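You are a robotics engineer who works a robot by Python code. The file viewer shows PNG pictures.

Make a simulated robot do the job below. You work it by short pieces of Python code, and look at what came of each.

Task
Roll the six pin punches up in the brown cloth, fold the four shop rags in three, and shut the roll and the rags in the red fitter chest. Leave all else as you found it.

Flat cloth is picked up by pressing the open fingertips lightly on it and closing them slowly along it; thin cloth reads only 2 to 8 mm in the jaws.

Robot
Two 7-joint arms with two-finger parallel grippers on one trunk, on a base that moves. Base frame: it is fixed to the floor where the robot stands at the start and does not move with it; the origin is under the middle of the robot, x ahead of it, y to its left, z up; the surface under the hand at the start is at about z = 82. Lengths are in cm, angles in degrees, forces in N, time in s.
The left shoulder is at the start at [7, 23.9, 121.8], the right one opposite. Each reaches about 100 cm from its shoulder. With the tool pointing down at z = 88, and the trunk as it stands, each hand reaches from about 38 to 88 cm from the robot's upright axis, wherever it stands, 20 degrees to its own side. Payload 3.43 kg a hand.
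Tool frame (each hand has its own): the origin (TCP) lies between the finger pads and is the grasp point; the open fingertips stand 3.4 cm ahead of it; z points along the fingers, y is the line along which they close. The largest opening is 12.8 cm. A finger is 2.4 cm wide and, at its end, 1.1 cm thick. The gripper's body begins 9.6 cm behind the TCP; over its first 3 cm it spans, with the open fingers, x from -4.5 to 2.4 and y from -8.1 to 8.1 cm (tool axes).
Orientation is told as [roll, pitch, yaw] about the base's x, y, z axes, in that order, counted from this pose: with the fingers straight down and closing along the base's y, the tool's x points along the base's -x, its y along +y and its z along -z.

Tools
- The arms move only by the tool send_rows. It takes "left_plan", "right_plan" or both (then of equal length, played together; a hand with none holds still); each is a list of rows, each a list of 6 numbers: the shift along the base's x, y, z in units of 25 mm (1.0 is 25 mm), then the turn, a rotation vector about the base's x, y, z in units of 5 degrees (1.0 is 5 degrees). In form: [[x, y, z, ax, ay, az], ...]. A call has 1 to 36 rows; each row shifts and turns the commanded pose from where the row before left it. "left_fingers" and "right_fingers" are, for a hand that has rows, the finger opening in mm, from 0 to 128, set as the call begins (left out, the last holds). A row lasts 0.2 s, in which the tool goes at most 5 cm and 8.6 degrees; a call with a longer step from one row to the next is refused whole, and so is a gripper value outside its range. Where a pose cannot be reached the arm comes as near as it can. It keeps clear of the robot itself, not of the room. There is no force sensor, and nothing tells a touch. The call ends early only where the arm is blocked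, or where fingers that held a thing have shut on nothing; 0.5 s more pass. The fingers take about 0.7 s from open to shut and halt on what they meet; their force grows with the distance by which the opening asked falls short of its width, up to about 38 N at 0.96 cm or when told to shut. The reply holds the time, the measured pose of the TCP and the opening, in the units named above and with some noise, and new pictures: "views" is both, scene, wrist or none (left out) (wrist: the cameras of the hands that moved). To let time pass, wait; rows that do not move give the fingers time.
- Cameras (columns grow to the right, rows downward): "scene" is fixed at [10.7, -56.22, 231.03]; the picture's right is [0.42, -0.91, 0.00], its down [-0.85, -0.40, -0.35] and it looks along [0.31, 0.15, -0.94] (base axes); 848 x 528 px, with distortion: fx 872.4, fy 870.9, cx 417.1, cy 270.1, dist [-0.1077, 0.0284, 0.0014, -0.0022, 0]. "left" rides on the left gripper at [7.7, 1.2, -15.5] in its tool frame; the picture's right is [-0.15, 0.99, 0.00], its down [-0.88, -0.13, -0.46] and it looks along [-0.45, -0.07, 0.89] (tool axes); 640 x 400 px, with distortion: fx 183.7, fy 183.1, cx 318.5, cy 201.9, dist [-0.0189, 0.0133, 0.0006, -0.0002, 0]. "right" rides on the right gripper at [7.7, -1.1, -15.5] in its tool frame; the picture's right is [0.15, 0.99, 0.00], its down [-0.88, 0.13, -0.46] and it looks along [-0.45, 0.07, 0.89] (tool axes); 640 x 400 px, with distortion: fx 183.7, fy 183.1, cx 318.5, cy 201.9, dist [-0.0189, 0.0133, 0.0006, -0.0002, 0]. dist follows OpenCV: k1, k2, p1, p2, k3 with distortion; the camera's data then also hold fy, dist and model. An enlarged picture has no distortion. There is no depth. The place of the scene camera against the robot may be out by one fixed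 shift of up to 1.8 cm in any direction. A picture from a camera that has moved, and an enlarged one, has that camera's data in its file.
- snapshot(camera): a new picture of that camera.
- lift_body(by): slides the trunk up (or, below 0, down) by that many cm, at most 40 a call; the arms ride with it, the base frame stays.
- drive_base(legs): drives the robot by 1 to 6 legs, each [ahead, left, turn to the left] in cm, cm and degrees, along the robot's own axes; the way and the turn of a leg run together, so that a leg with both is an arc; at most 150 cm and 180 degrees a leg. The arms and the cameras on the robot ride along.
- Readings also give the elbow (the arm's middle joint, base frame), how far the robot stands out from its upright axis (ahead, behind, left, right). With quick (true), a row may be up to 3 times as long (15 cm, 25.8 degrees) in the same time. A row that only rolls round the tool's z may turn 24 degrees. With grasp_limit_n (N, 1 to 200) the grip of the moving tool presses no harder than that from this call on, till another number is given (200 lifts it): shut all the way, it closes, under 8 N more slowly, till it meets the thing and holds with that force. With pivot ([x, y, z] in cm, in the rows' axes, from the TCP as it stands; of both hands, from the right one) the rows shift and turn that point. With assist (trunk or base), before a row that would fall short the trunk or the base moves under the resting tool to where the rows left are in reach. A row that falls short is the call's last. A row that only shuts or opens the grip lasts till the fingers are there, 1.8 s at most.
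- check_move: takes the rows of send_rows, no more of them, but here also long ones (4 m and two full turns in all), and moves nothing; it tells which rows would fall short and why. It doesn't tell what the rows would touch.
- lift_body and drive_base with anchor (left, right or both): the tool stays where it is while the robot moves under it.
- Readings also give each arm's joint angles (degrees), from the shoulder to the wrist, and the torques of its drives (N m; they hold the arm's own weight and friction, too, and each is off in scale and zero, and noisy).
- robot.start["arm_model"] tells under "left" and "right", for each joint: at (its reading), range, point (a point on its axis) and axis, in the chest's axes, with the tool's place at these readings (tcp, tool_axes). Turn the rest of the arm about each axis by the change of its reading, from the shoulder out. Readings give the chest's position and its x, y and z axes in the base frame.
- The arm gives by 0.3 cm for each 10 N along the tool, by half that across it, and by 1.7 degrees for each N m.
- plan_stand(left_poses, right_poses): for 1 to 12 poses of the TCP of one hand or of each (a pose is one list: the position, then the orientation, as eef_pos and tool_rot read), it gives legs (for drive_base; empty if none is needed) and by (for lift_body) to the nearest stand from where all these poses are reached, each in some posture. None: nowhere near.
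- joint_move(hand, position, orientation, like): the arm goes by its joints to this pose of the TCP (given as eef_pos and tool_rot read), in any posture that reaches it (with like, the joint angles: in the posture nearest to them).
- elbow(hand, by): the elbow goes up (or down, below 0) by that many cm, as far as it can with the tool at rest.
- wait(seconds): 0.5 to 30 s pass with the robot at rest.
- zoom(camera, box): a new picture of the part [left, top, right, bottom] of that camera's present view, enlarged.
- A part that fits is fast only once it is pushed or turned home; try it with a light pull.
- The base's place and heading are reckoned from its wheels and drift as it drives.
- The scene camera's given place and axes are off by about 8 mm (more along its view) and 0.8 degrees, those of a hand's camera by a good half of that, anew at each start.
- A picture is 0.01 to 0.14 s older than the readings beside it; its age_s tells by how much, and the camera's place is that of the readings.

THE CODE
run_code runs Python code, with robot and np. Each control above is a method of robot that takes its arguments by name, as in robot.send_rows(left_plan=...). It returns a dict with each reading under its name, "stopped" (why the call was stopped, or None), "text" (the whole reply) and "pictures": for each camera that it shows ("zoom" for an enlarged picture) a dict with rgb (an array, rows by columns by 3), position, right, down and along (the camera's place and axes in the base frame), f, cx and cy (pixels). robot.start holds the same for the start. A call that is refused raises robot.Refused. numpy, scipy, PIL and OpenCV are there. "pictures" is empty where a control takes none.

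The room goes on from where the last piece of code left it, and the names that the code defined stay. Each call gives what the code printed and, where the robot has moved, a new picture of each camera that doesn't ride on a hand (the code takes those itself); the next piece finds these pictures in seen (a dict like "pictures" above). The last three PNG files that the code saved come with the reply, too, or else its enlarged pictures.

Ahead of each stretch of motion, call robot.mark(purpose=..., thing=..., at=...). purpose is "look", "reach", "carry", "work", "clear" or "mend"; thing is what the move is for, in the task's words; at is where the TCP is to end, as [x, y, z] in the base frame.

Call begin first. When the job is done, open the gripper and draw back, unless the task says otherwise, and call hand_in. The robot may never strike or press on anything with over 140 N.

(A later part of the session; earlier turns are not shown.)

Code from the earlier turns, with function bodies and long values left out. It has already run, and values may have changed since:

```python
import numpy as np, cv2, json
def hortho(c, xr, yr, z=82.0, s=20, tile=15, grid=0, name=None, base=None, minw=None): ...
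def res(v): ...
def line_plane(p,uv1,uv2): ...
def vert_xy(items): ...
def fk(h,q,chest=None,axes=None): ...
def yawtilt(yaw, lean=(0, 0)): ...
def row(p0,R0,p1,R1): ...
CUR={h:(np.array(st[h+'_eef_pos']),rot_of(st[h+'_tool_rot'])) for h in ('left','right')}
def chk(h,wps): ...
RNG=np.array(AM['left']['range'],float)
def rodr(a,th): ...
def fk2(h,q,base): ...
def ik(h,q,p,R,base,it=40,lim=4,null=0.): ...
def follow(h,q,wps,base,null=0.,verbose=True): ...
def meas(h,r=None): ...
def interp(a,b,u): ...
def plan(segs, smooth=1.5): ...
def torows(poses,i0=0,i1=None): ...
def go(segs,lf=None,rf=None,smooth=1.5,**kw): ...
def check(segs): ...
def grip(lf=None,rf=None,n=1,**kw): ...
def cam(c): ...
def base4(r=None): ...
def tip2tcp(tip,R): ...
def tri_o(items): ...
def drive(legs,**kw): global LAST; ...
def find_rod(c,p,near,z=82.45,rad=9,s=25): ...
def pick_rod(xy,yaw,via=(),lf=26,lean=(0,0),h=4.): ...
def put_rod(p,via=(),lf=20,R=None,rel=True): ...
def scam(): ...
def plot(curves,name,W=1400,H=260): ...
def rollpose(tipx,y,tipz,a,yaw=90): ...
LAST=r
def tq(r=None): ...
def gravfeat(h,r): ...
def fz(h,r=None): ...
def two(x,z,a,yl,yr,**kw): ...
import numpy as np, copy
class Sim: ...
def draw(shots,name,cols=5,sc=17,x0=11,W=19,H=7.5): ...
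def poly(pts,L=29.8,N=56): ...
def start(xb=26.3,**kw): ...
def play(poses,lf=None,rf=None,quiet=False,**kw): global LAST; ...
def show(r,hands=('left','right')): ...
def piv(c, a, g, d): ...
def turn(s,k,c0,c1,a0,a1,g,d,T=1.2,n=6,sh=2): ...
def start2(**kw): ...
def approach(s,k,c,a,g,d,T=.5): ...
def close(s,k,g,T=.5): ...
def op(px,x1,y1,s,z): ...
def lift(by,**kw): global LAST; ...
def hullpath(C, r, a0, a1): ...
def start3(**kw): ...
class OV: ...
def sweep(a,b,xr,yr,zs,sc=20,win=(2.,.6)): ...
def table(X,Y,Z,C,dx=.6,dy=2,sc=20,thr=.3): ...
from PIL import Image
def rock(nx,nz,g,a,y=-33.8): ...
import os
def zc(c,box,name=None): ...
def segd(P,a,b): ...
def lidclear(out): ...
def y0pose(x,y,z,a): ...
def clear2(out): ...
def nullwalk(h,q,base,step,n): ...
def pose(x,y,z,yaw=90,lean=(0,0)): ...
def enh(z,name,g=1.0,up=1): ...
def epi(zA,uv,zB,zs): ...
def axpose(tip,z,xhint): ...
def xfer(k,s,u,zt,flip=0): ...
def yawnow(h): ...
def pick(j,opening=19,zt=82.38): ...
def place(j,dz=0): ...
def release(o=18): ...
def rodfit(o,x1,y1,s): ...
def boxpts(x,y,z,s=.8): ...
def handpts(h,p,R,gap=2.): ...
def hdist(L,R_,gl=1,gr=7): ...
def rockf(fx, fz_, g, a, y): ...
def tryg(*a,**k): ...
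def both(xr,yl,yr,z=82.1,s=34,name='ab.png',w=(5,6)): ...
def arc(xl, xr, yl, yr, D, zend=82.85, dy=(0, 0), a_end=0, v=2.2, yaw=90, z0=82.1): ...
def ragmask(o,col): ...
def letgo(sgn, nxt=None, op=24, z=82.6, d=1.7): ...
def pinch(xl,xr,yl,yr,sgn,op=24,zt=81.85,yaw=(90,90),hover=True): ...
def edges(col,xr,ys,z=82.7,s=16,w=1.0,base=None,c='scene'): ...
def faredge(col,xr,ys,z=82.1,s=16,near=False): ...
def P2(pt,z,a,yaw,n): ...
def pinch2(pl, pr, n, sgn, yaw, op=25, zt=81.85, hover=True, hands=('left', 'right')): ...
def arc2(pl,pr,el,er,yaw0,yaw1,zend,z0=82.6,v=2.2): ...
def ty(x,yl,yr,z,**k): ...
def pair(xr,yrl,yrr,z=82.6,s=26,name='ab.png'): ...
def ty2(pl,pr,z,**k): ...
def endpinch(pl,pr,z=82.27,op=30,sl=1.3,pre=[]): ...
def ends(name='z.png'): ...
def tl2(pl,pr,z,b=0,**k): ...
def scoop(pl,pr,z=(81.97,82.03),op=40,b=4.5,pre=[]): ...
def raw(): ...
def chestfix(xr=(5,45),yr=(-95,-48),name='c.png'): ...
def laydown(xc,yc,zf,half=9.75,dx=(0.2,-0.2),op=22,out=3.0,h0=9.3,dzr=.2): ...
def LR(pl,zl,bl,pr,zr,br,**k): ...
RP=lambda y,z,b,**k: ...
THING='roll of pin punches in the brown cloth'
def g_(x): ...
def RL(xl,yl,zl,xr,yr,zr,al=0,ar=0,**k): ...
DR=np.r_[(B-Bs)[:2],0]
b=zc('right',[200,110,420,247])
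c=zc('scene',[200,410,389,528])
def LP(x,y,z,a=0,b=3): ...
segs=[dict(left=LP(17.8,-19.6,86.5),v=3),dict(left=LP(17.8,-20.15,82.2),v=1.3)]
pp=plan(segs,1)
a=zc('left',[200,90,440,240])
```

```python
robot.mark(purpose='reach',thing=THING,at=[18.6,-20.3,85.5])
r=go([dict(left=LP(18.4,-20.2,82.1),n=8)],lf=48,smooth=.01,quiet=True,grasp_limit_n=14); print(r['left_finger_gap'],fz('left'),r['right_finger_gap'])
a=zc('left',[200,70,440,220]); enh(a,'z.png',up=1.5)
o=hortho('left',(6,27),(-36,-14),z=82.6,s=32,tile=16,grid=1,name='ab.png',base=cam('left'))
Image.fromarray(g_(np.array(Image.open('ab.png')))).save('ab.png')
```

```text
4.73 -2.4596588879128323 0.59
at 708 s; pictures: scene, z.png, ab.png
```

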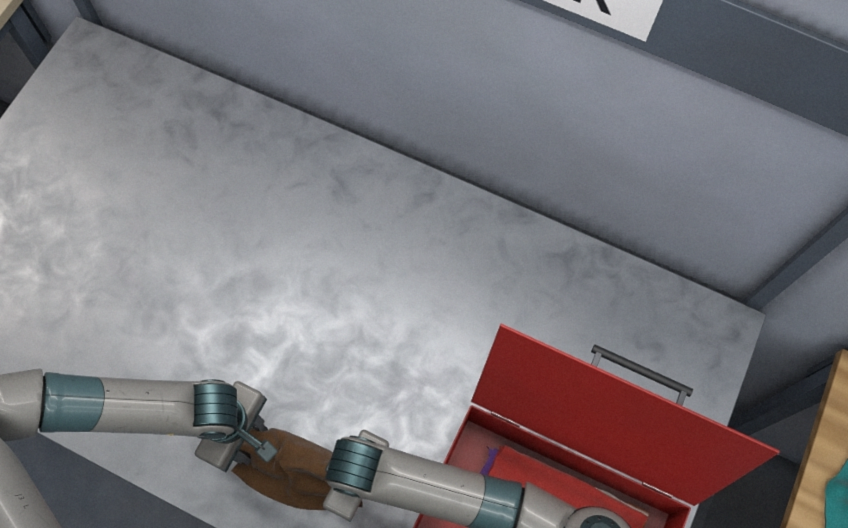

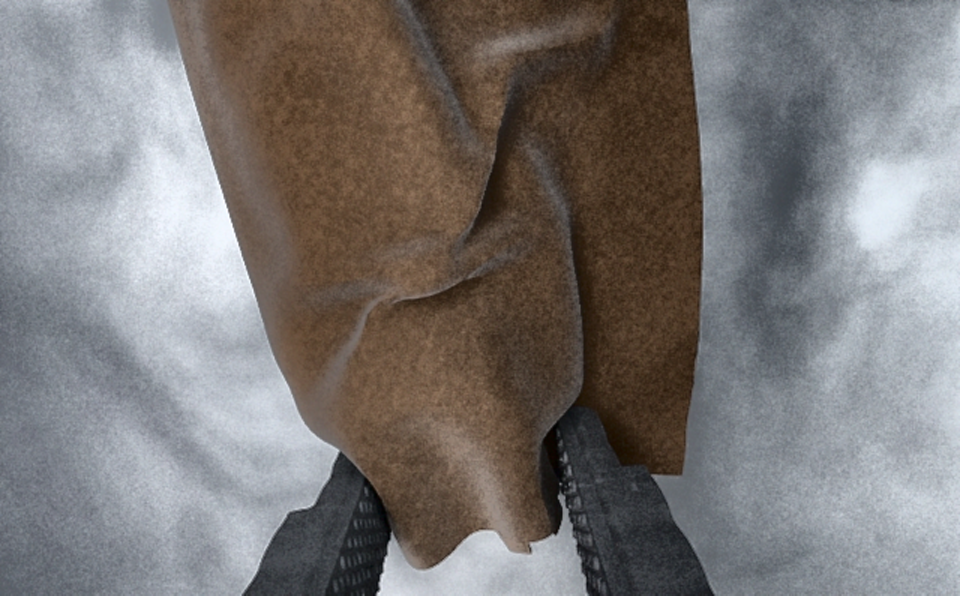

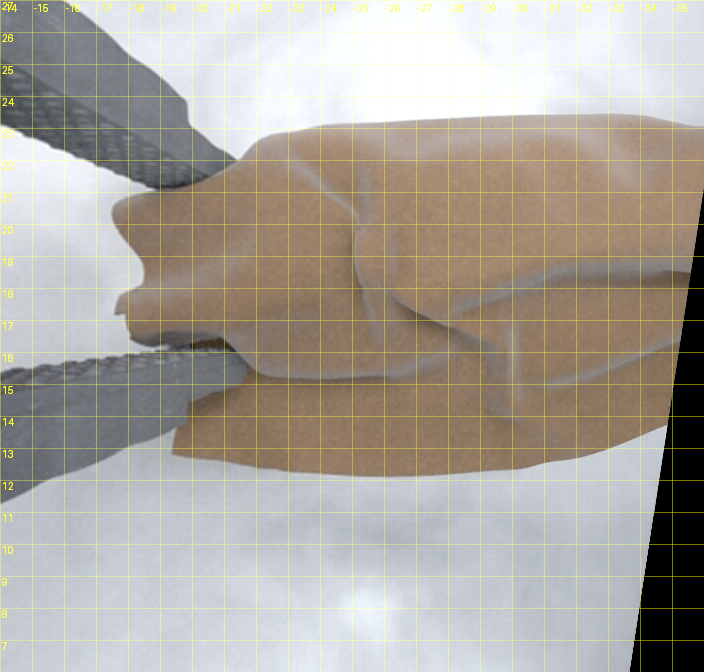

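```python
r=go([dict(left=LP(18.9,-20.25,82.1),n=6)],lf=0,smooth=.01,quiet=True,grasp_limit_n=16); print(r['left_finger_gap'],fz('left'),r['right_finger_gap'])
r=grip(lf=0,grasp_limit_n=200,quiet=True); print(r['left_finger_gap'],fz('left'),r['right_finger_gap'])
a=zc('left',[200,70,440,220]); b=zc('left',[265,140,375,209]); Image.fromarray(np.vstack([enh(a,None,up=1.4),enh(b,None,up=1.4)])).save('z.png')
o=hortho('left',(6,27),(-36,-14),z=82.6,s=32,tile=16,grid=1,name='ab.png',base=cam('left'))
Image.fromarray(g_(np.array(Image.open('ab.png')))).save('ab.png')
```

```text
0.63 -3.4342151212621386 0.61
0.58 -1.0899737171610973 0.61
at 713 s; pictures: scene, z.png, ab.png
```

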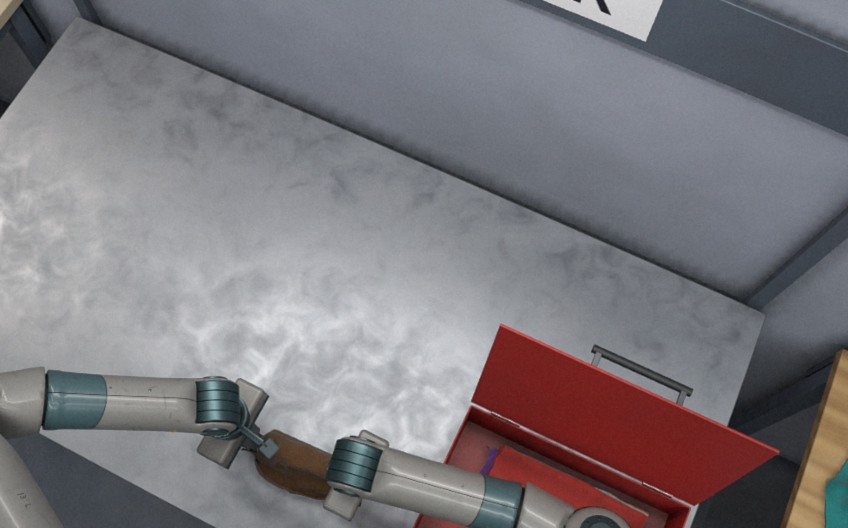

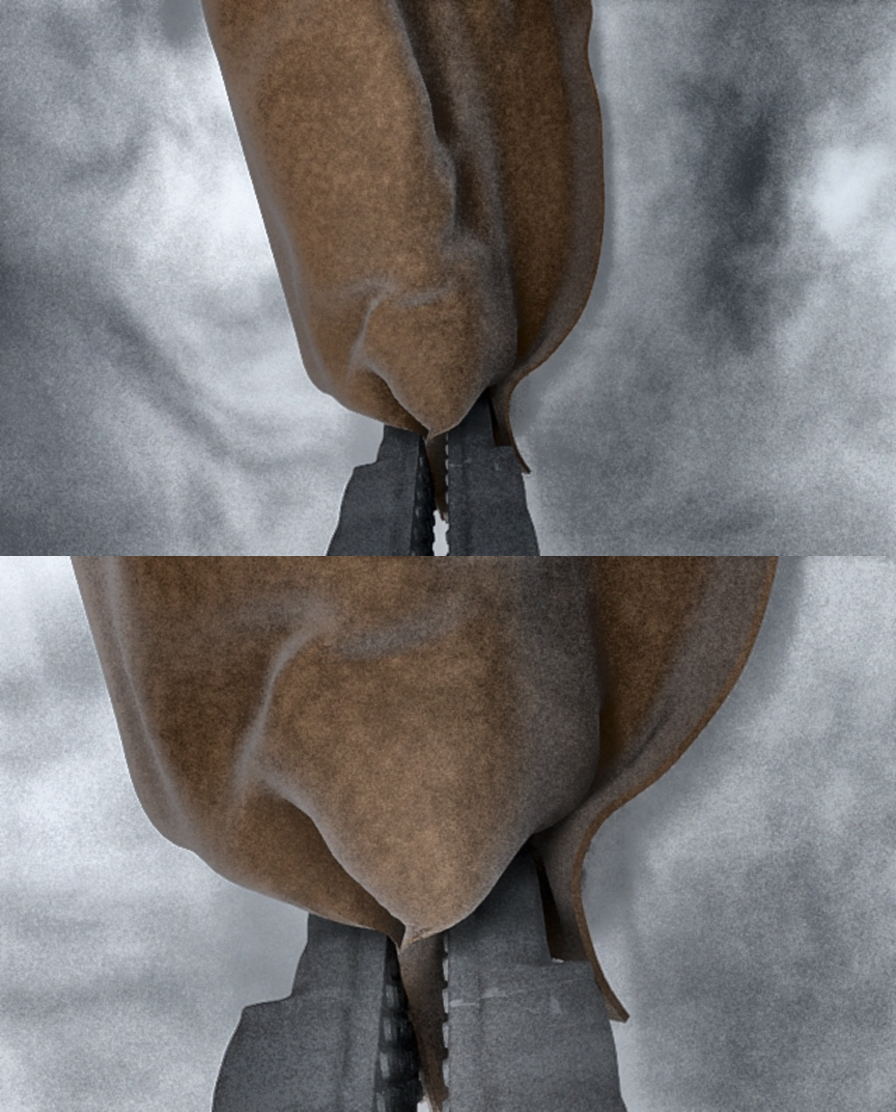

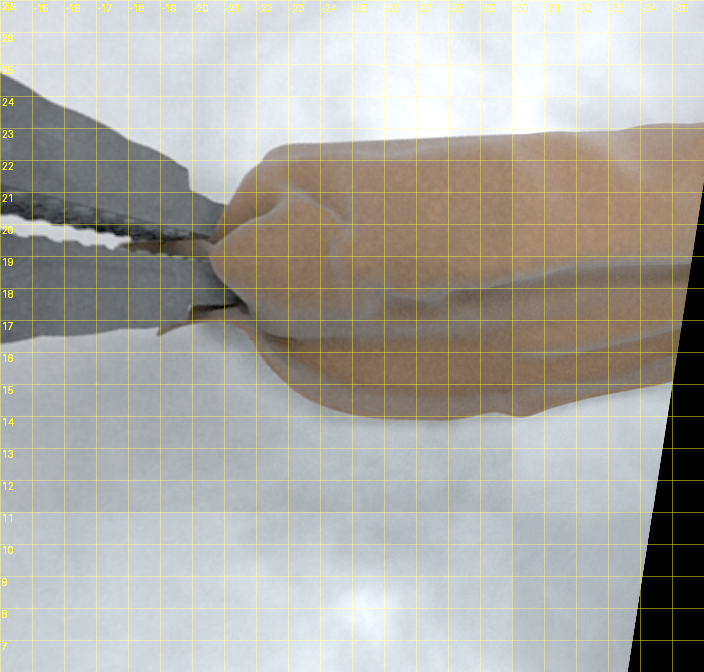

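```python
robot.mark(purpose='carry',thing=THING,at=[19.2,-20.5,89.6])
def RP(x,y,z,a=0,b=3): return pose(x,y,z,90,(a,b))
def hold(x,yl,yr,zl,zr,a=0,dx=.5,**k): return dict(left=LP(x-dx,yl,zl,a),right=RP(x+dx,yr,zr,a),**k)
f0=(fz('left'),fz('right'))
r=tryg([hold(19.65,-20.5,-38.9,86.2,86.2,v=.5)],smooth=1,lf=0,rf=0,grasp_limit_n=200)
def look3():
    a=zc('left',[200,40,440,220]); b=zc('right',[230,130,410,242]); c=zc('scene',[200,410,389,528])
    Image.fromarray(np.vstack([g_(cv2.resize(x['rgb'],(640,400))) for x in (a,b,c)])).save('z.png')
look3(); print(f0)
```

```text
left [ 19.23 -20.53  89.67] [ 0.2  2.8 89.9] gap 0.56 dev [ 0.08 -0.21  0.07] 0.3 q [  81   71 -112  126 -110   65  -32] Fz -7.7
right [ 20.1  -39.2   89.53] [ 0.1 -2.9 90. ] gap 0.61 dev [-0.05 -0.12 -0.07] 0.1 q [ 65  -6 -93  95  64 -89  12] Fz -3.0
t 715.6 stopped None base [-21.57, -59.08, 1.3] chest z 131.52 {}
(np.float64(-1.0899737171610973), np.float64(4.229807558930771))
at 716 s; pictures: scene, z.png
```

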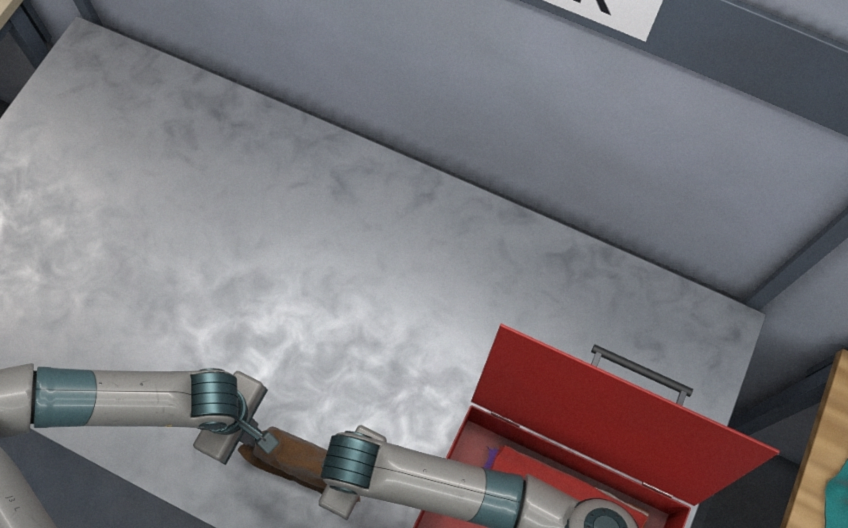

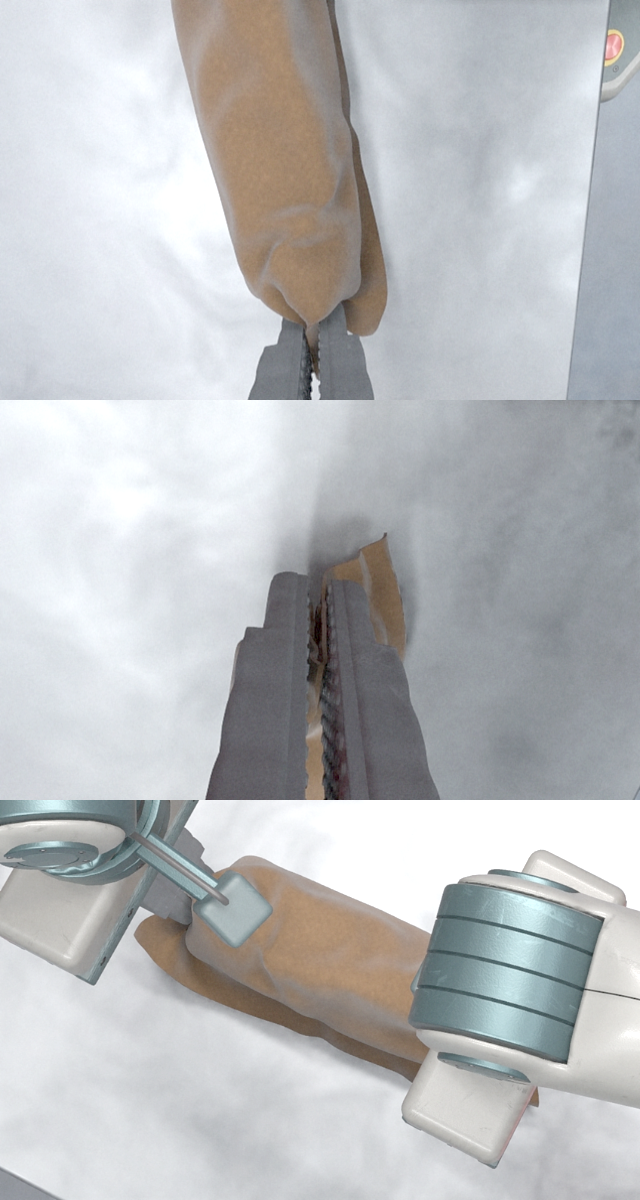

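```python
p0=robot.start['pictures']['scene'] if 'scene' in robot.start['pictures'] else None
im=p0['rgb']; hsv=cv2.cvtColor(cv2.GaussianBlur(im,(0,0),1),cv2.COLOR_RGB2HSV).astype(int)
Image.fromarray(im[280:528,150:550]).resize((1200,744),Image.LANCZOS).save('s0.png')
s=zc('scene',[225,420,355,501]); Image.fromarray(g_(s['rgb'])).save('s.png')
o=hortho('left',(12,26),(-38,-17),z=87.5,s=40,tile=16,grid=1,name='ab.png',base=cam('left'))
Image.fromarray(g_(np.array(Image.open('ab.png')))).save('ab.png')
```

```text
at 716 s; pictures: s0.png, s.png, ab.png
```

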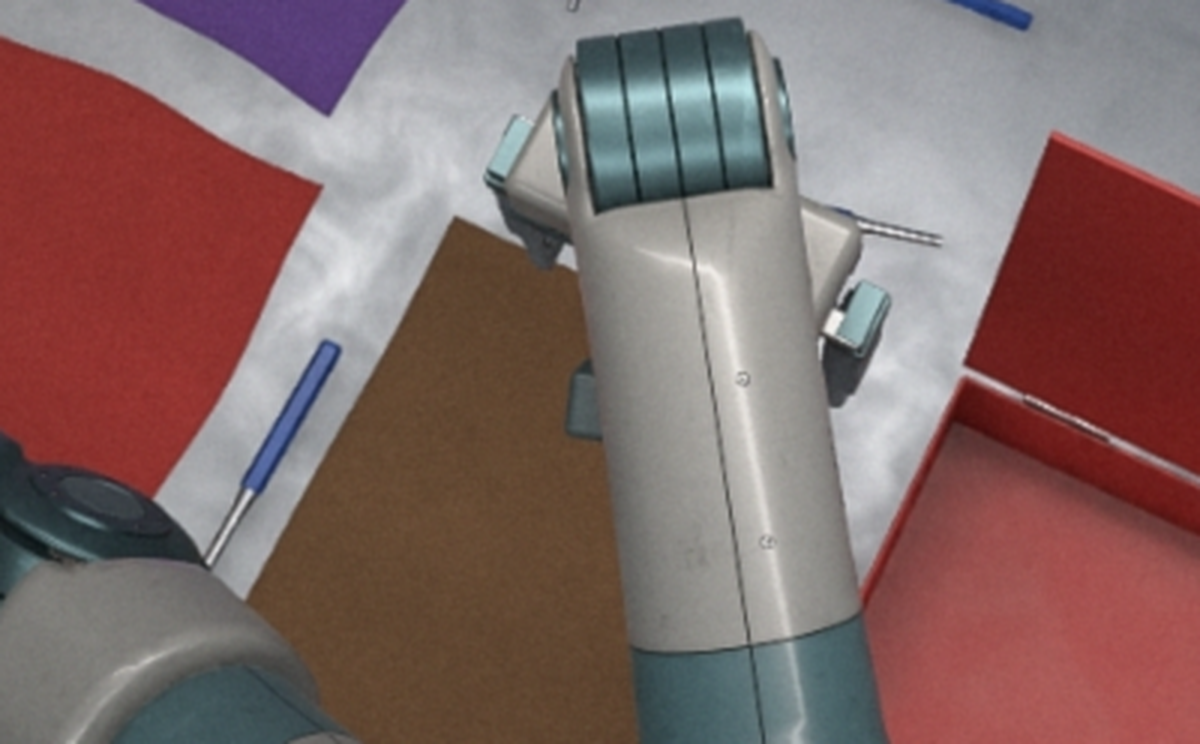

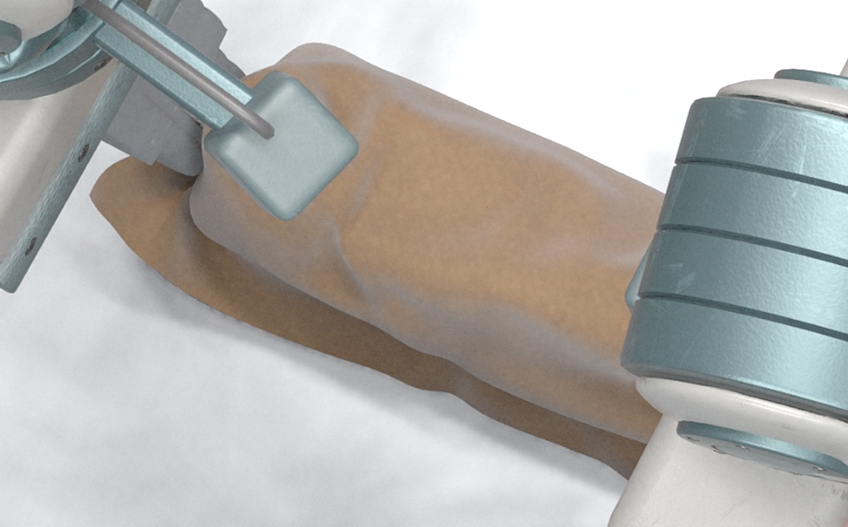

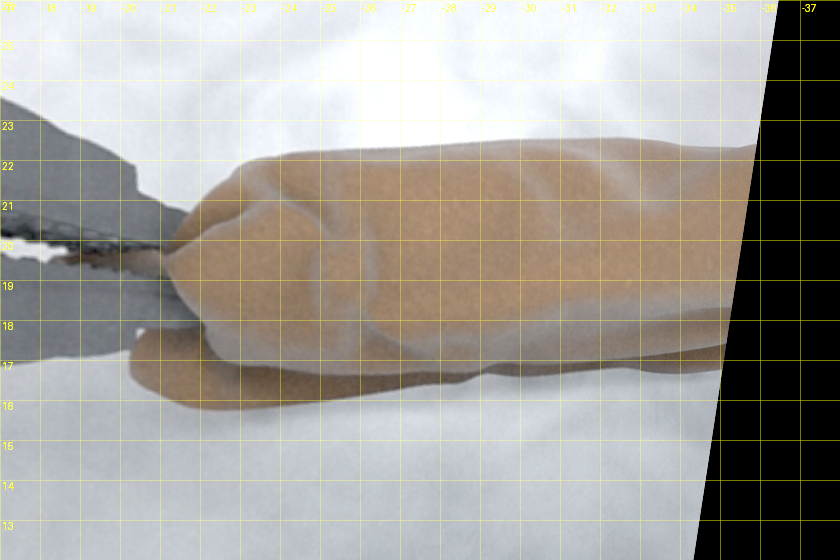

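```python
robot.mark(purpose='carry',thing=THING,at=[21,-60.8,97])
segs=[hold(20,-21.5,-39.9,92,92,v=1.8),hold(20.5,-26,-44.4,99,99,v=2.2),hold(21,-57.5,-75.9,99,99,v=2.6),hold(21.3,-60.8,-79.2,93.5,93.5,v=1.8)]
pp=plan(segs,2.5); print(len(pp['left']),min(hdist(a,b,.6,.6) for a,b in list(zip(pp['left'],pp['right']))[::4]))
for a,b in zip(pp['left'],pp['right']):
    if a[0][1]>-53 and b[0][1]<-48: assert a[0][2]-3.4>97.5,(a[0],b[0])
b0=base4()
for h in ('left','right'):
    q,o=follow(h,np.array(LAST[h+'_joint angles']),[s[h] for s in segs]+[hold(17,-60.8,-79.2,82.6,82.6,-10)[h]],b0,verbose=False); print(h,np.round(q),clear2(o))
try: r=play(pp)
except RuntimeError as e: print(e)
look3(); raw()
```

```text
26 5.36031533777523
left [  74.   12. -108.  111. -104.   71.   10.] (np.float64(20.0), np.float64(30.8))
right [ 55.  50. -87. 124.  69. -83. -15.] (np.float64(15.9), np.float64(15.9))
left [ 20.87 -60.85  97.  ] [ 0.1  2.9 89.9] gap 0.56 dev [ 0.07 -0.23  0.1 ] 0.2 q [  86   14 -104  120 -102   77   17] Fz -4.7
right [ 21.77 -79.69  96.8 ] [ 0.1 -3.  90.1] gap 0.61 dev [-0.03 -0.31 -0.1 ] 0.1 q [ 66  52 -81 134  72 -90  -8] Fz -1.0
t 722.1 stopped None base [-21.57, -59.08, 1.3] chest z 131.44 {}
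at 722 s; pictures: scene, z.png, raw.png
```

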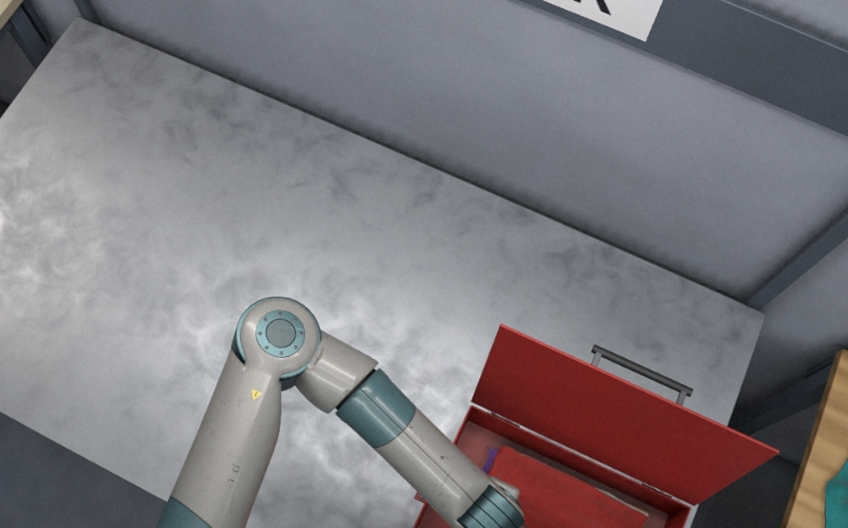

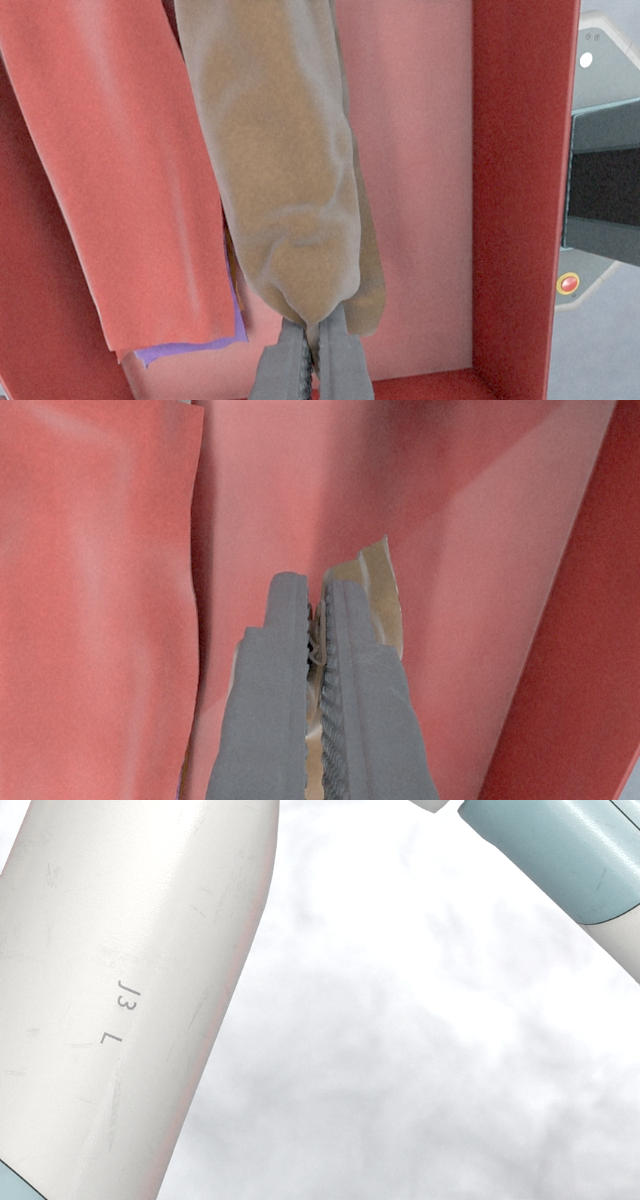

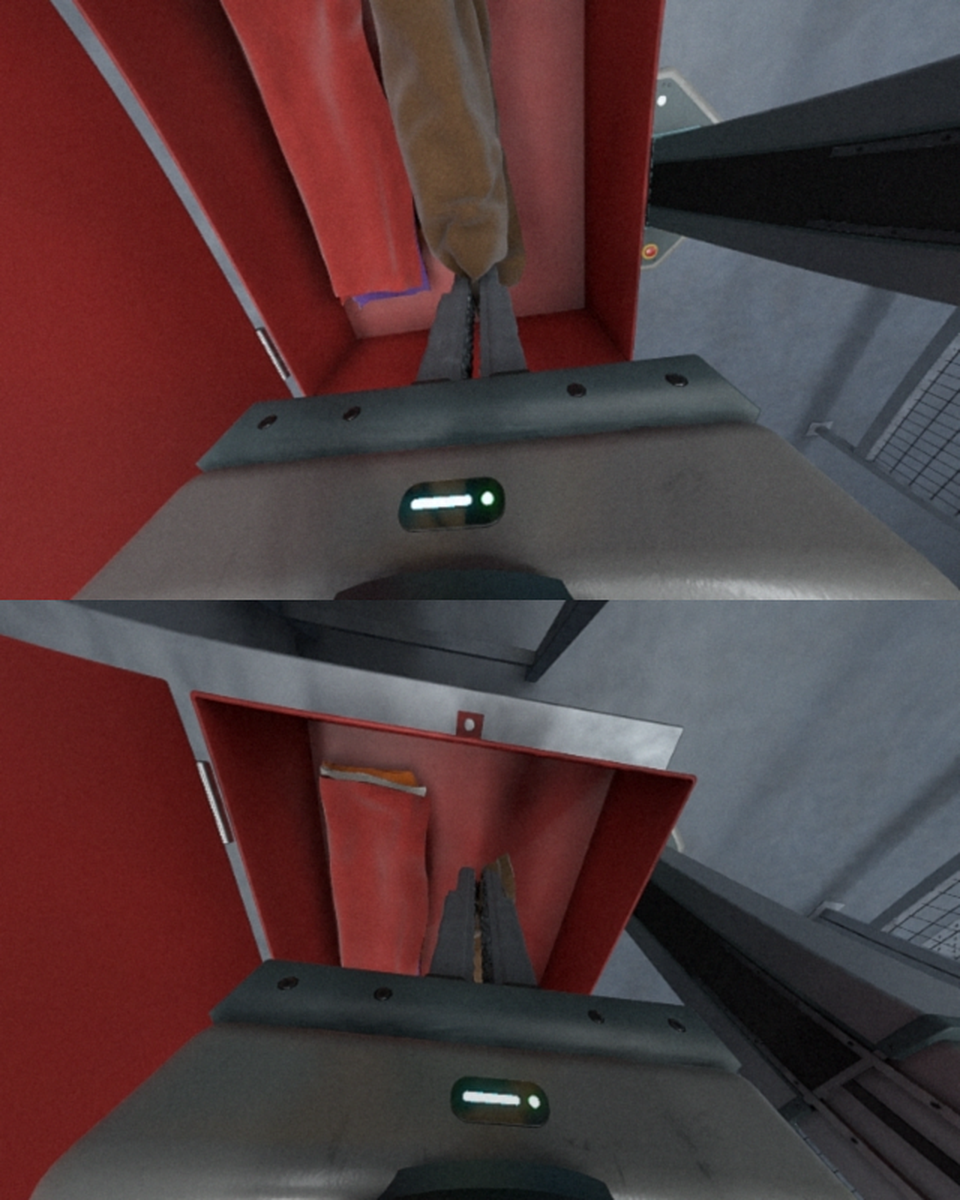

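```python
robot.mark(purpose='carry',thing=THING,at=[17,-60.8,86.2])
segs=[hold(23.0,-60.8,-79.2,87.6,87.6,24,v=1.8),hold(22.3,-60.8,-79.2,85.9,85.9,24,v=1),hold(20.2,-60.8,-79.2,84.5,84.5,18,v=1)]
for s in segs:
    for h in ('left','right'):
        P=handpts(h,*s[h],.6); m=P[:,0]<10.5; print(h, 'lowest over front wall',round(P[m][:,2].min(),1) if m.any() else None,end='; ')
r=tryg(segs,smooth=1.2)
def look2():
    a=zc('left',[200,40,440,220]); b=zc('right',[230,130,410,242])
    Image.fromarray(np.vstack([g_(cv2.resize(x['rgb'],(640,400))) for x in (a,b)])).save('z.png')
look2()
```

```text
left lowest over front wall 98.1; right lowest over front wall 99.8; left lowest over front wall 94.7; right lowest over front wall 96.5; left lowest over front wall 94.5; right lowest over front wall 94.6; left [ 18.71 -60.89  87.81] [-17.9   2.8  89.6] gap 0.56 dev [ 0.06 -0.27  0.08] 0.2 q [  77    8 -117  125 -135   83   36] Fz -4.3
right [ 19.6  -79.67  87.69] [-17.6  -2.9  90.3] gap 0.61 dev [-0.05 -0.29 -0.04] 0.4 q [ 51  52 -90 140  33 -85   0] Fz -2.4
t 724.5 stopped None base [-21.57, -59.08, 1.3] chest z 131.49 {}
at 725 s; pictures: scene, z.png
```

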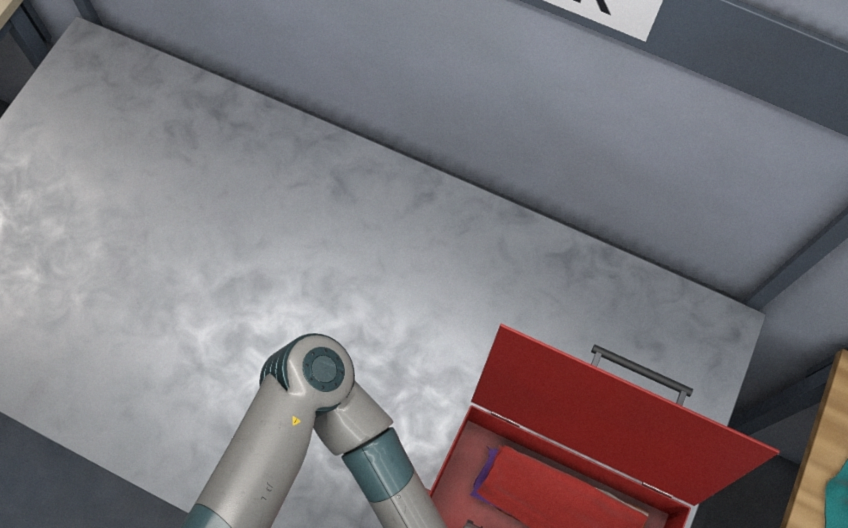

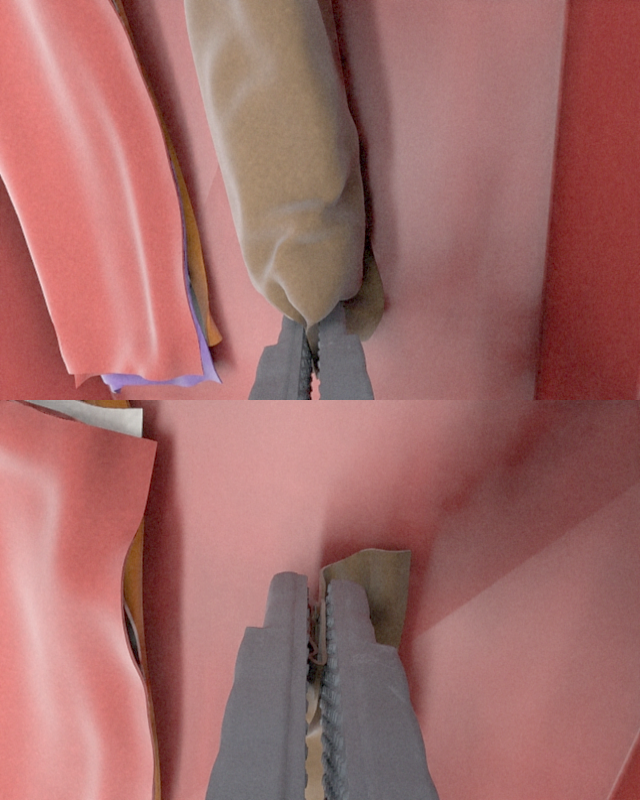

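```python
r=tryg([hold(18.3,-60.75,-79.25,83.5,83.5,8,v=1),hold(17.6,-60.6,-79.4,82.7,82.7,0,dx=.4,v=.7)],smooth=1)
look2()
```

```text
left [ 17.24 -60.63  86.36] [-0.4  3.1 90. ] gap 0.56 dev [ 0.04 -0.21  0.26] 0.4 q [  77   11 -114  118 -116   72   22] Fz 1.9
right [ 18.   -79.89  86.15] [ 0.1 -3.3 89.9] gap 0.61 dev [ 0.   -0.31  0.05] 0.3 q [ 55  52 -89 131  56 -81  -8] Fz 3.1
t 725.9 stopped None base [-21.56, -59.08, 1.3] chest z 131.52 {}
at 726 s; pictures: scene, z.png
```

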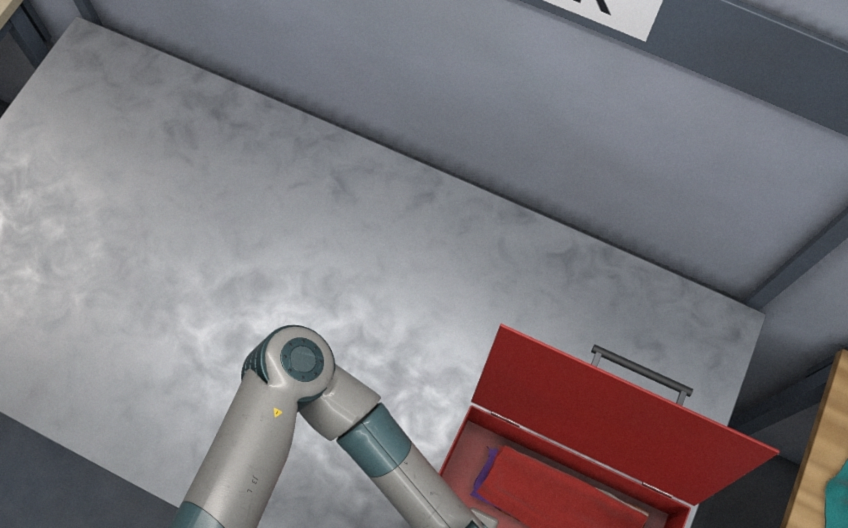

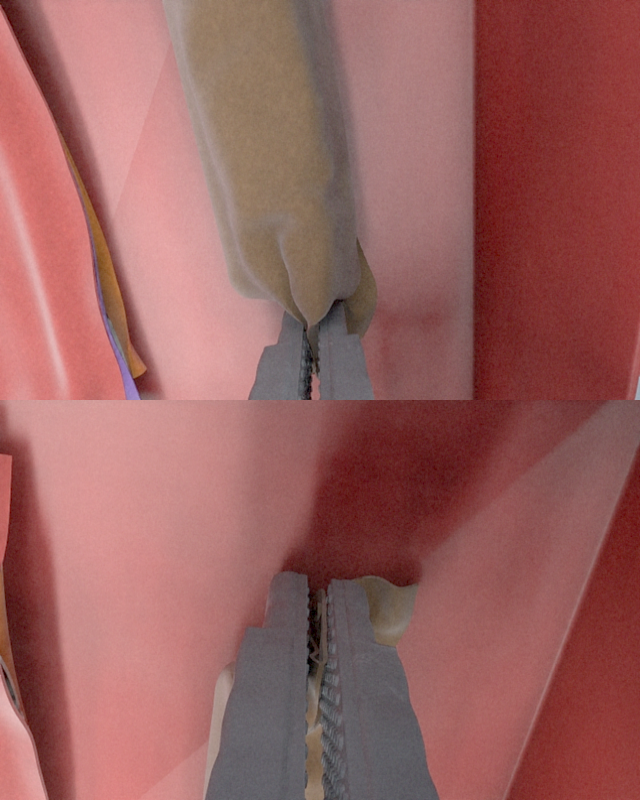

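```python
robot.mark(purpose='clear',thing=THING,at=[18,-58,98])
go([hold(17.6,-60.3,-79.7,82.9,82.9,0,dx=.4,n=3),hold(17.6,-59.3,-80.7,87,87,0,dx=.4,v=1.5),hold(18.5,-56.5,-79,95,95,0,dx=.4,v=3)],lf=45,rf=45,smooth=1)
raw()
a=zc('left',[230,0,430,200]); b=zc('right',[230,120,430,245])
Image.fromarray(np.vstack([enh(x,None,up=1.3) for x in (a,b)])).save('z.png')
```

```text
left [ 18.21 -56.53  98.49] [ 0.4  2.8 90.1] gap 4.46 dev [ 0.11 -0.21  0.09] 0.5 q [  89   18 -106  129 -102   75   20] Fz -0.7
right [ 18.9  -79.38  98.39] [ 0.  -2.9 89.9] gap 4.52 dev [-0.   -0.2  -0.01] 0.1 q [ 67  52 -81 139  73 -92  -3] Fz 1.3
t 729.5 stopped None base [-21.57, -59.08, 1.3] chest z 131.44 {}
at 730 s; pictures: scene, raw.png, z.png
```

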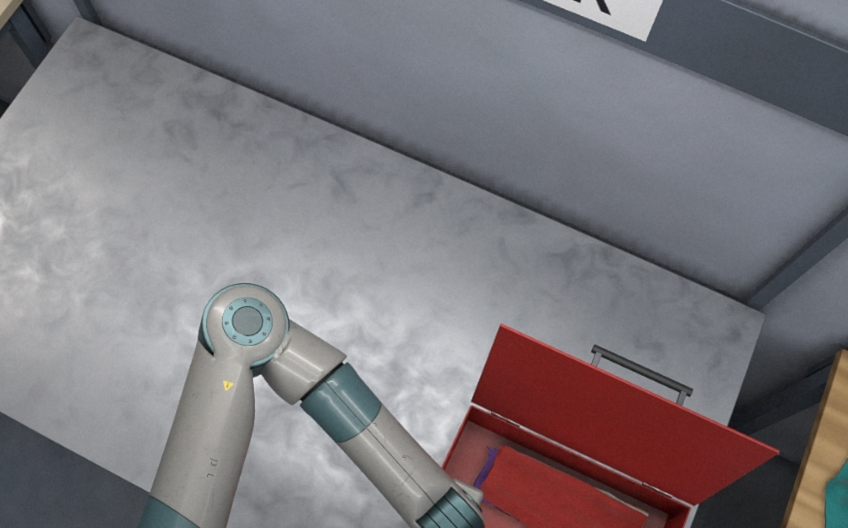

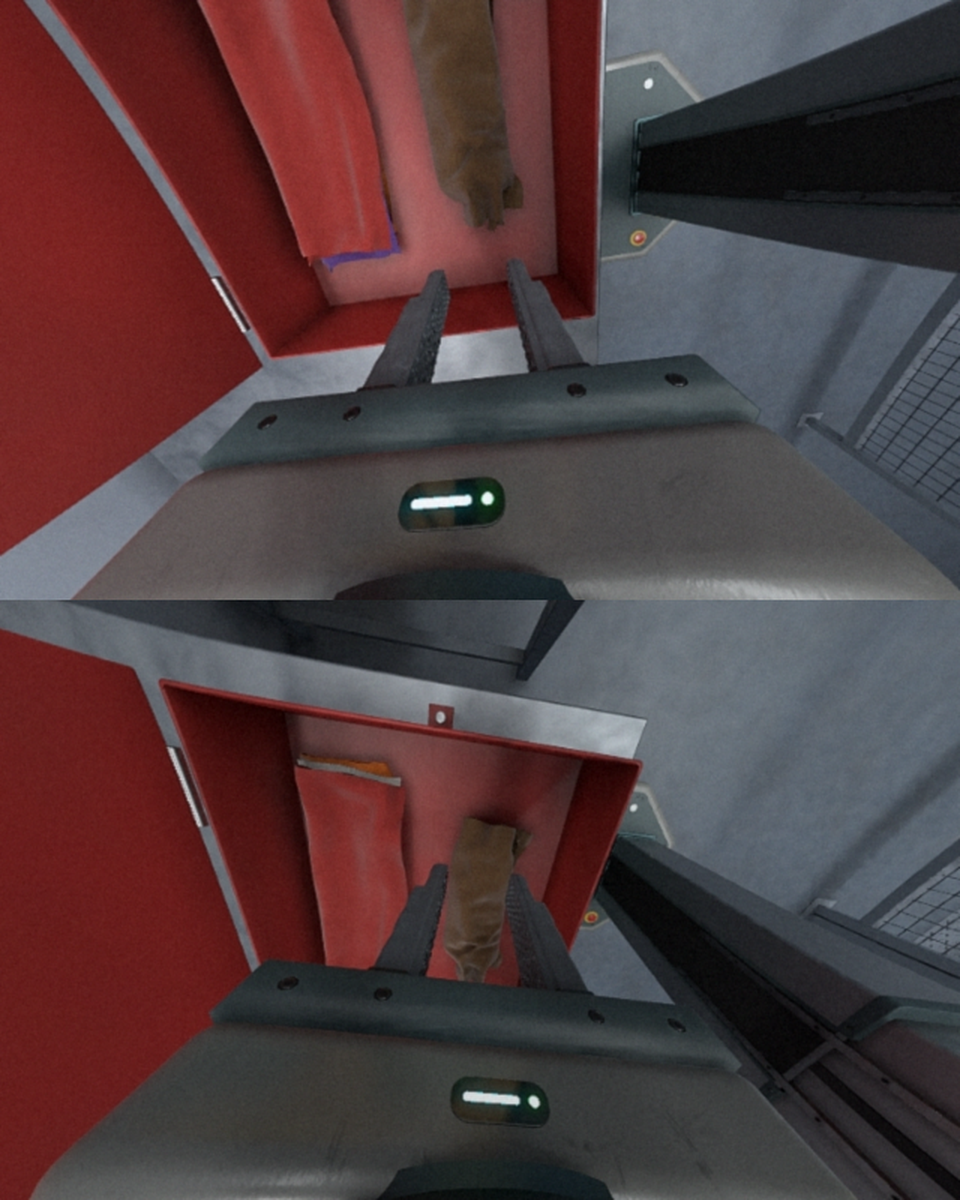

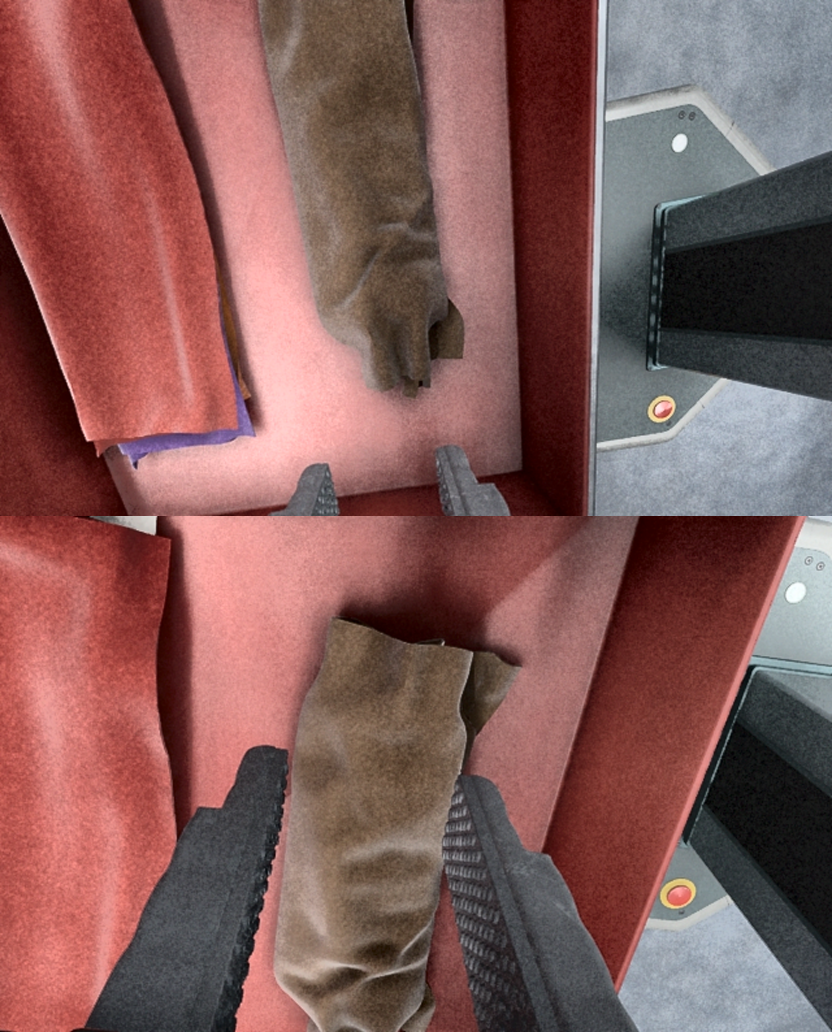

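```python
cl=cam('left');cr=cam('right')
hortho('left',(8,40),(-75,-52),z=83.8,s=22,tile=12,grid=1,name='_a.png',base=cl); hortho('right',(8,40),(-90,-62),z=83.8,s=22,tile=12,grid=1,name='_b.png',base=cr)
Image.fromarray(g_(np.hstack([np.array(Image.open('_a.png')),np.array(Image.open('_b.png'))]))).save('ab.png'); os.remove('_a.png'); os.remove('_b.png')
a=zc('left',[275,100,375,163]); b=zc('right',[285,130,375,186])
Image.fromarray(np.vstack([enh(x,None,up=1.3) for x in (a,b)])).save('z.png')
```

```text
at 730 s; pictures: ab.png, z.png
```

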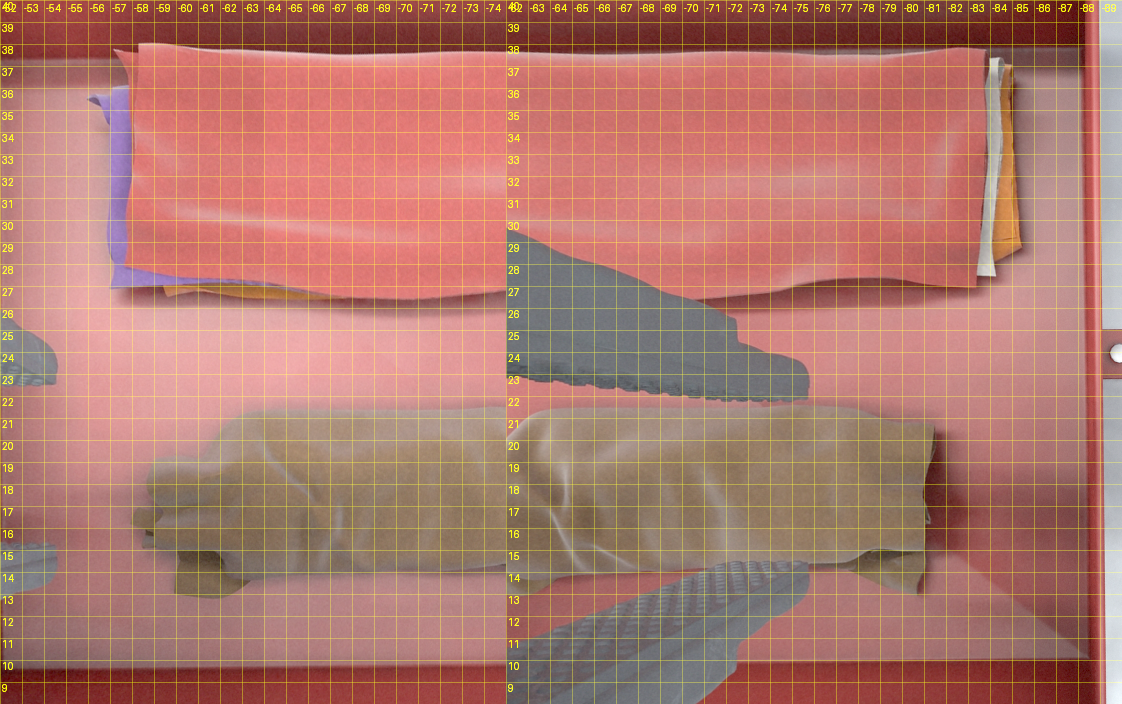

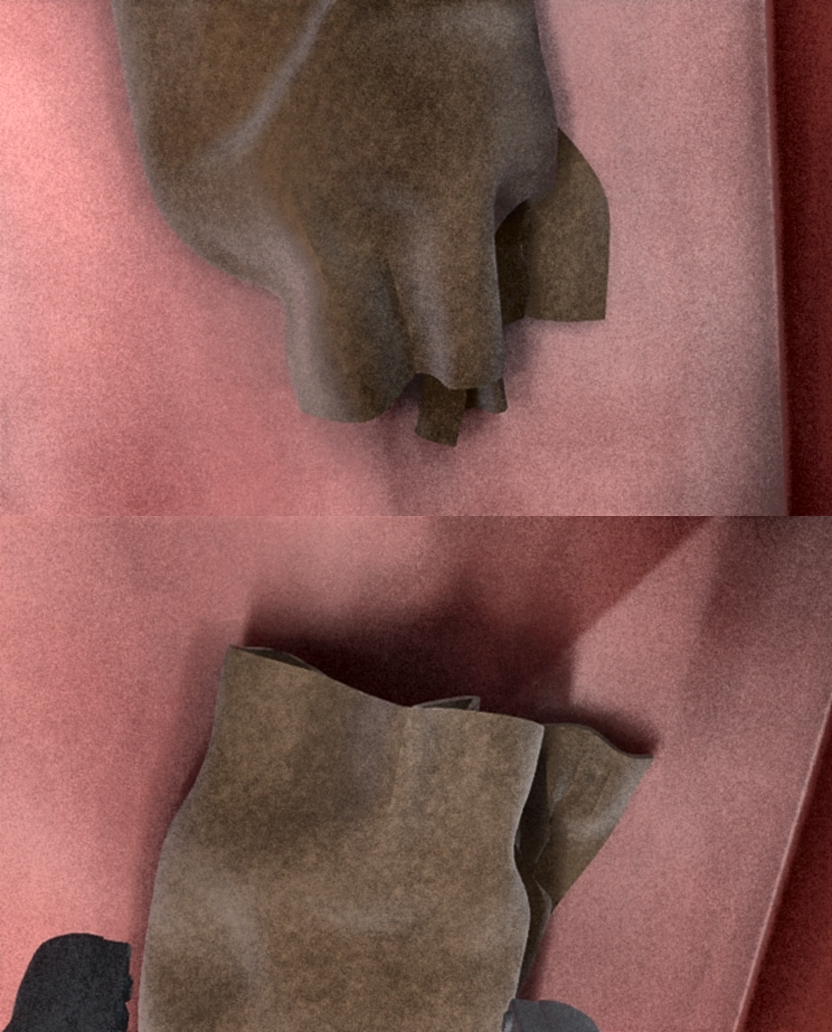

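```python
a=zc('right',[90,30,190,170]); b=zc('left',[110,160,210,260]); c=zc('scene',[570,325,720,420]); d=zc('scene',[455,385,565,455])
for nm,x in (('a',a),('b',b)): print(nm,x['rgb'].shape)
Image.fromarray(np.vstack([a['rgb'],b['rgb']])).save('z.png'); Image.fromarray(np.vstack([c['rgb'],d['rgb']])).save('s.png'); print(c['rgb'].shape,DR,RNG)
```

```text
a (397, 640, 3)
b (397, 640, 3)
(527, 848, 3) [-0.94  2.13  0.  ] [[ -66.  170.]
 [ -23.  147.]
 [-147.  147.]
 [   2.  144.]
 [-164.  164.]
 [-115.  115.]
 [-172.  172.]]
at 730 s; pictures: z.png, s.png
```

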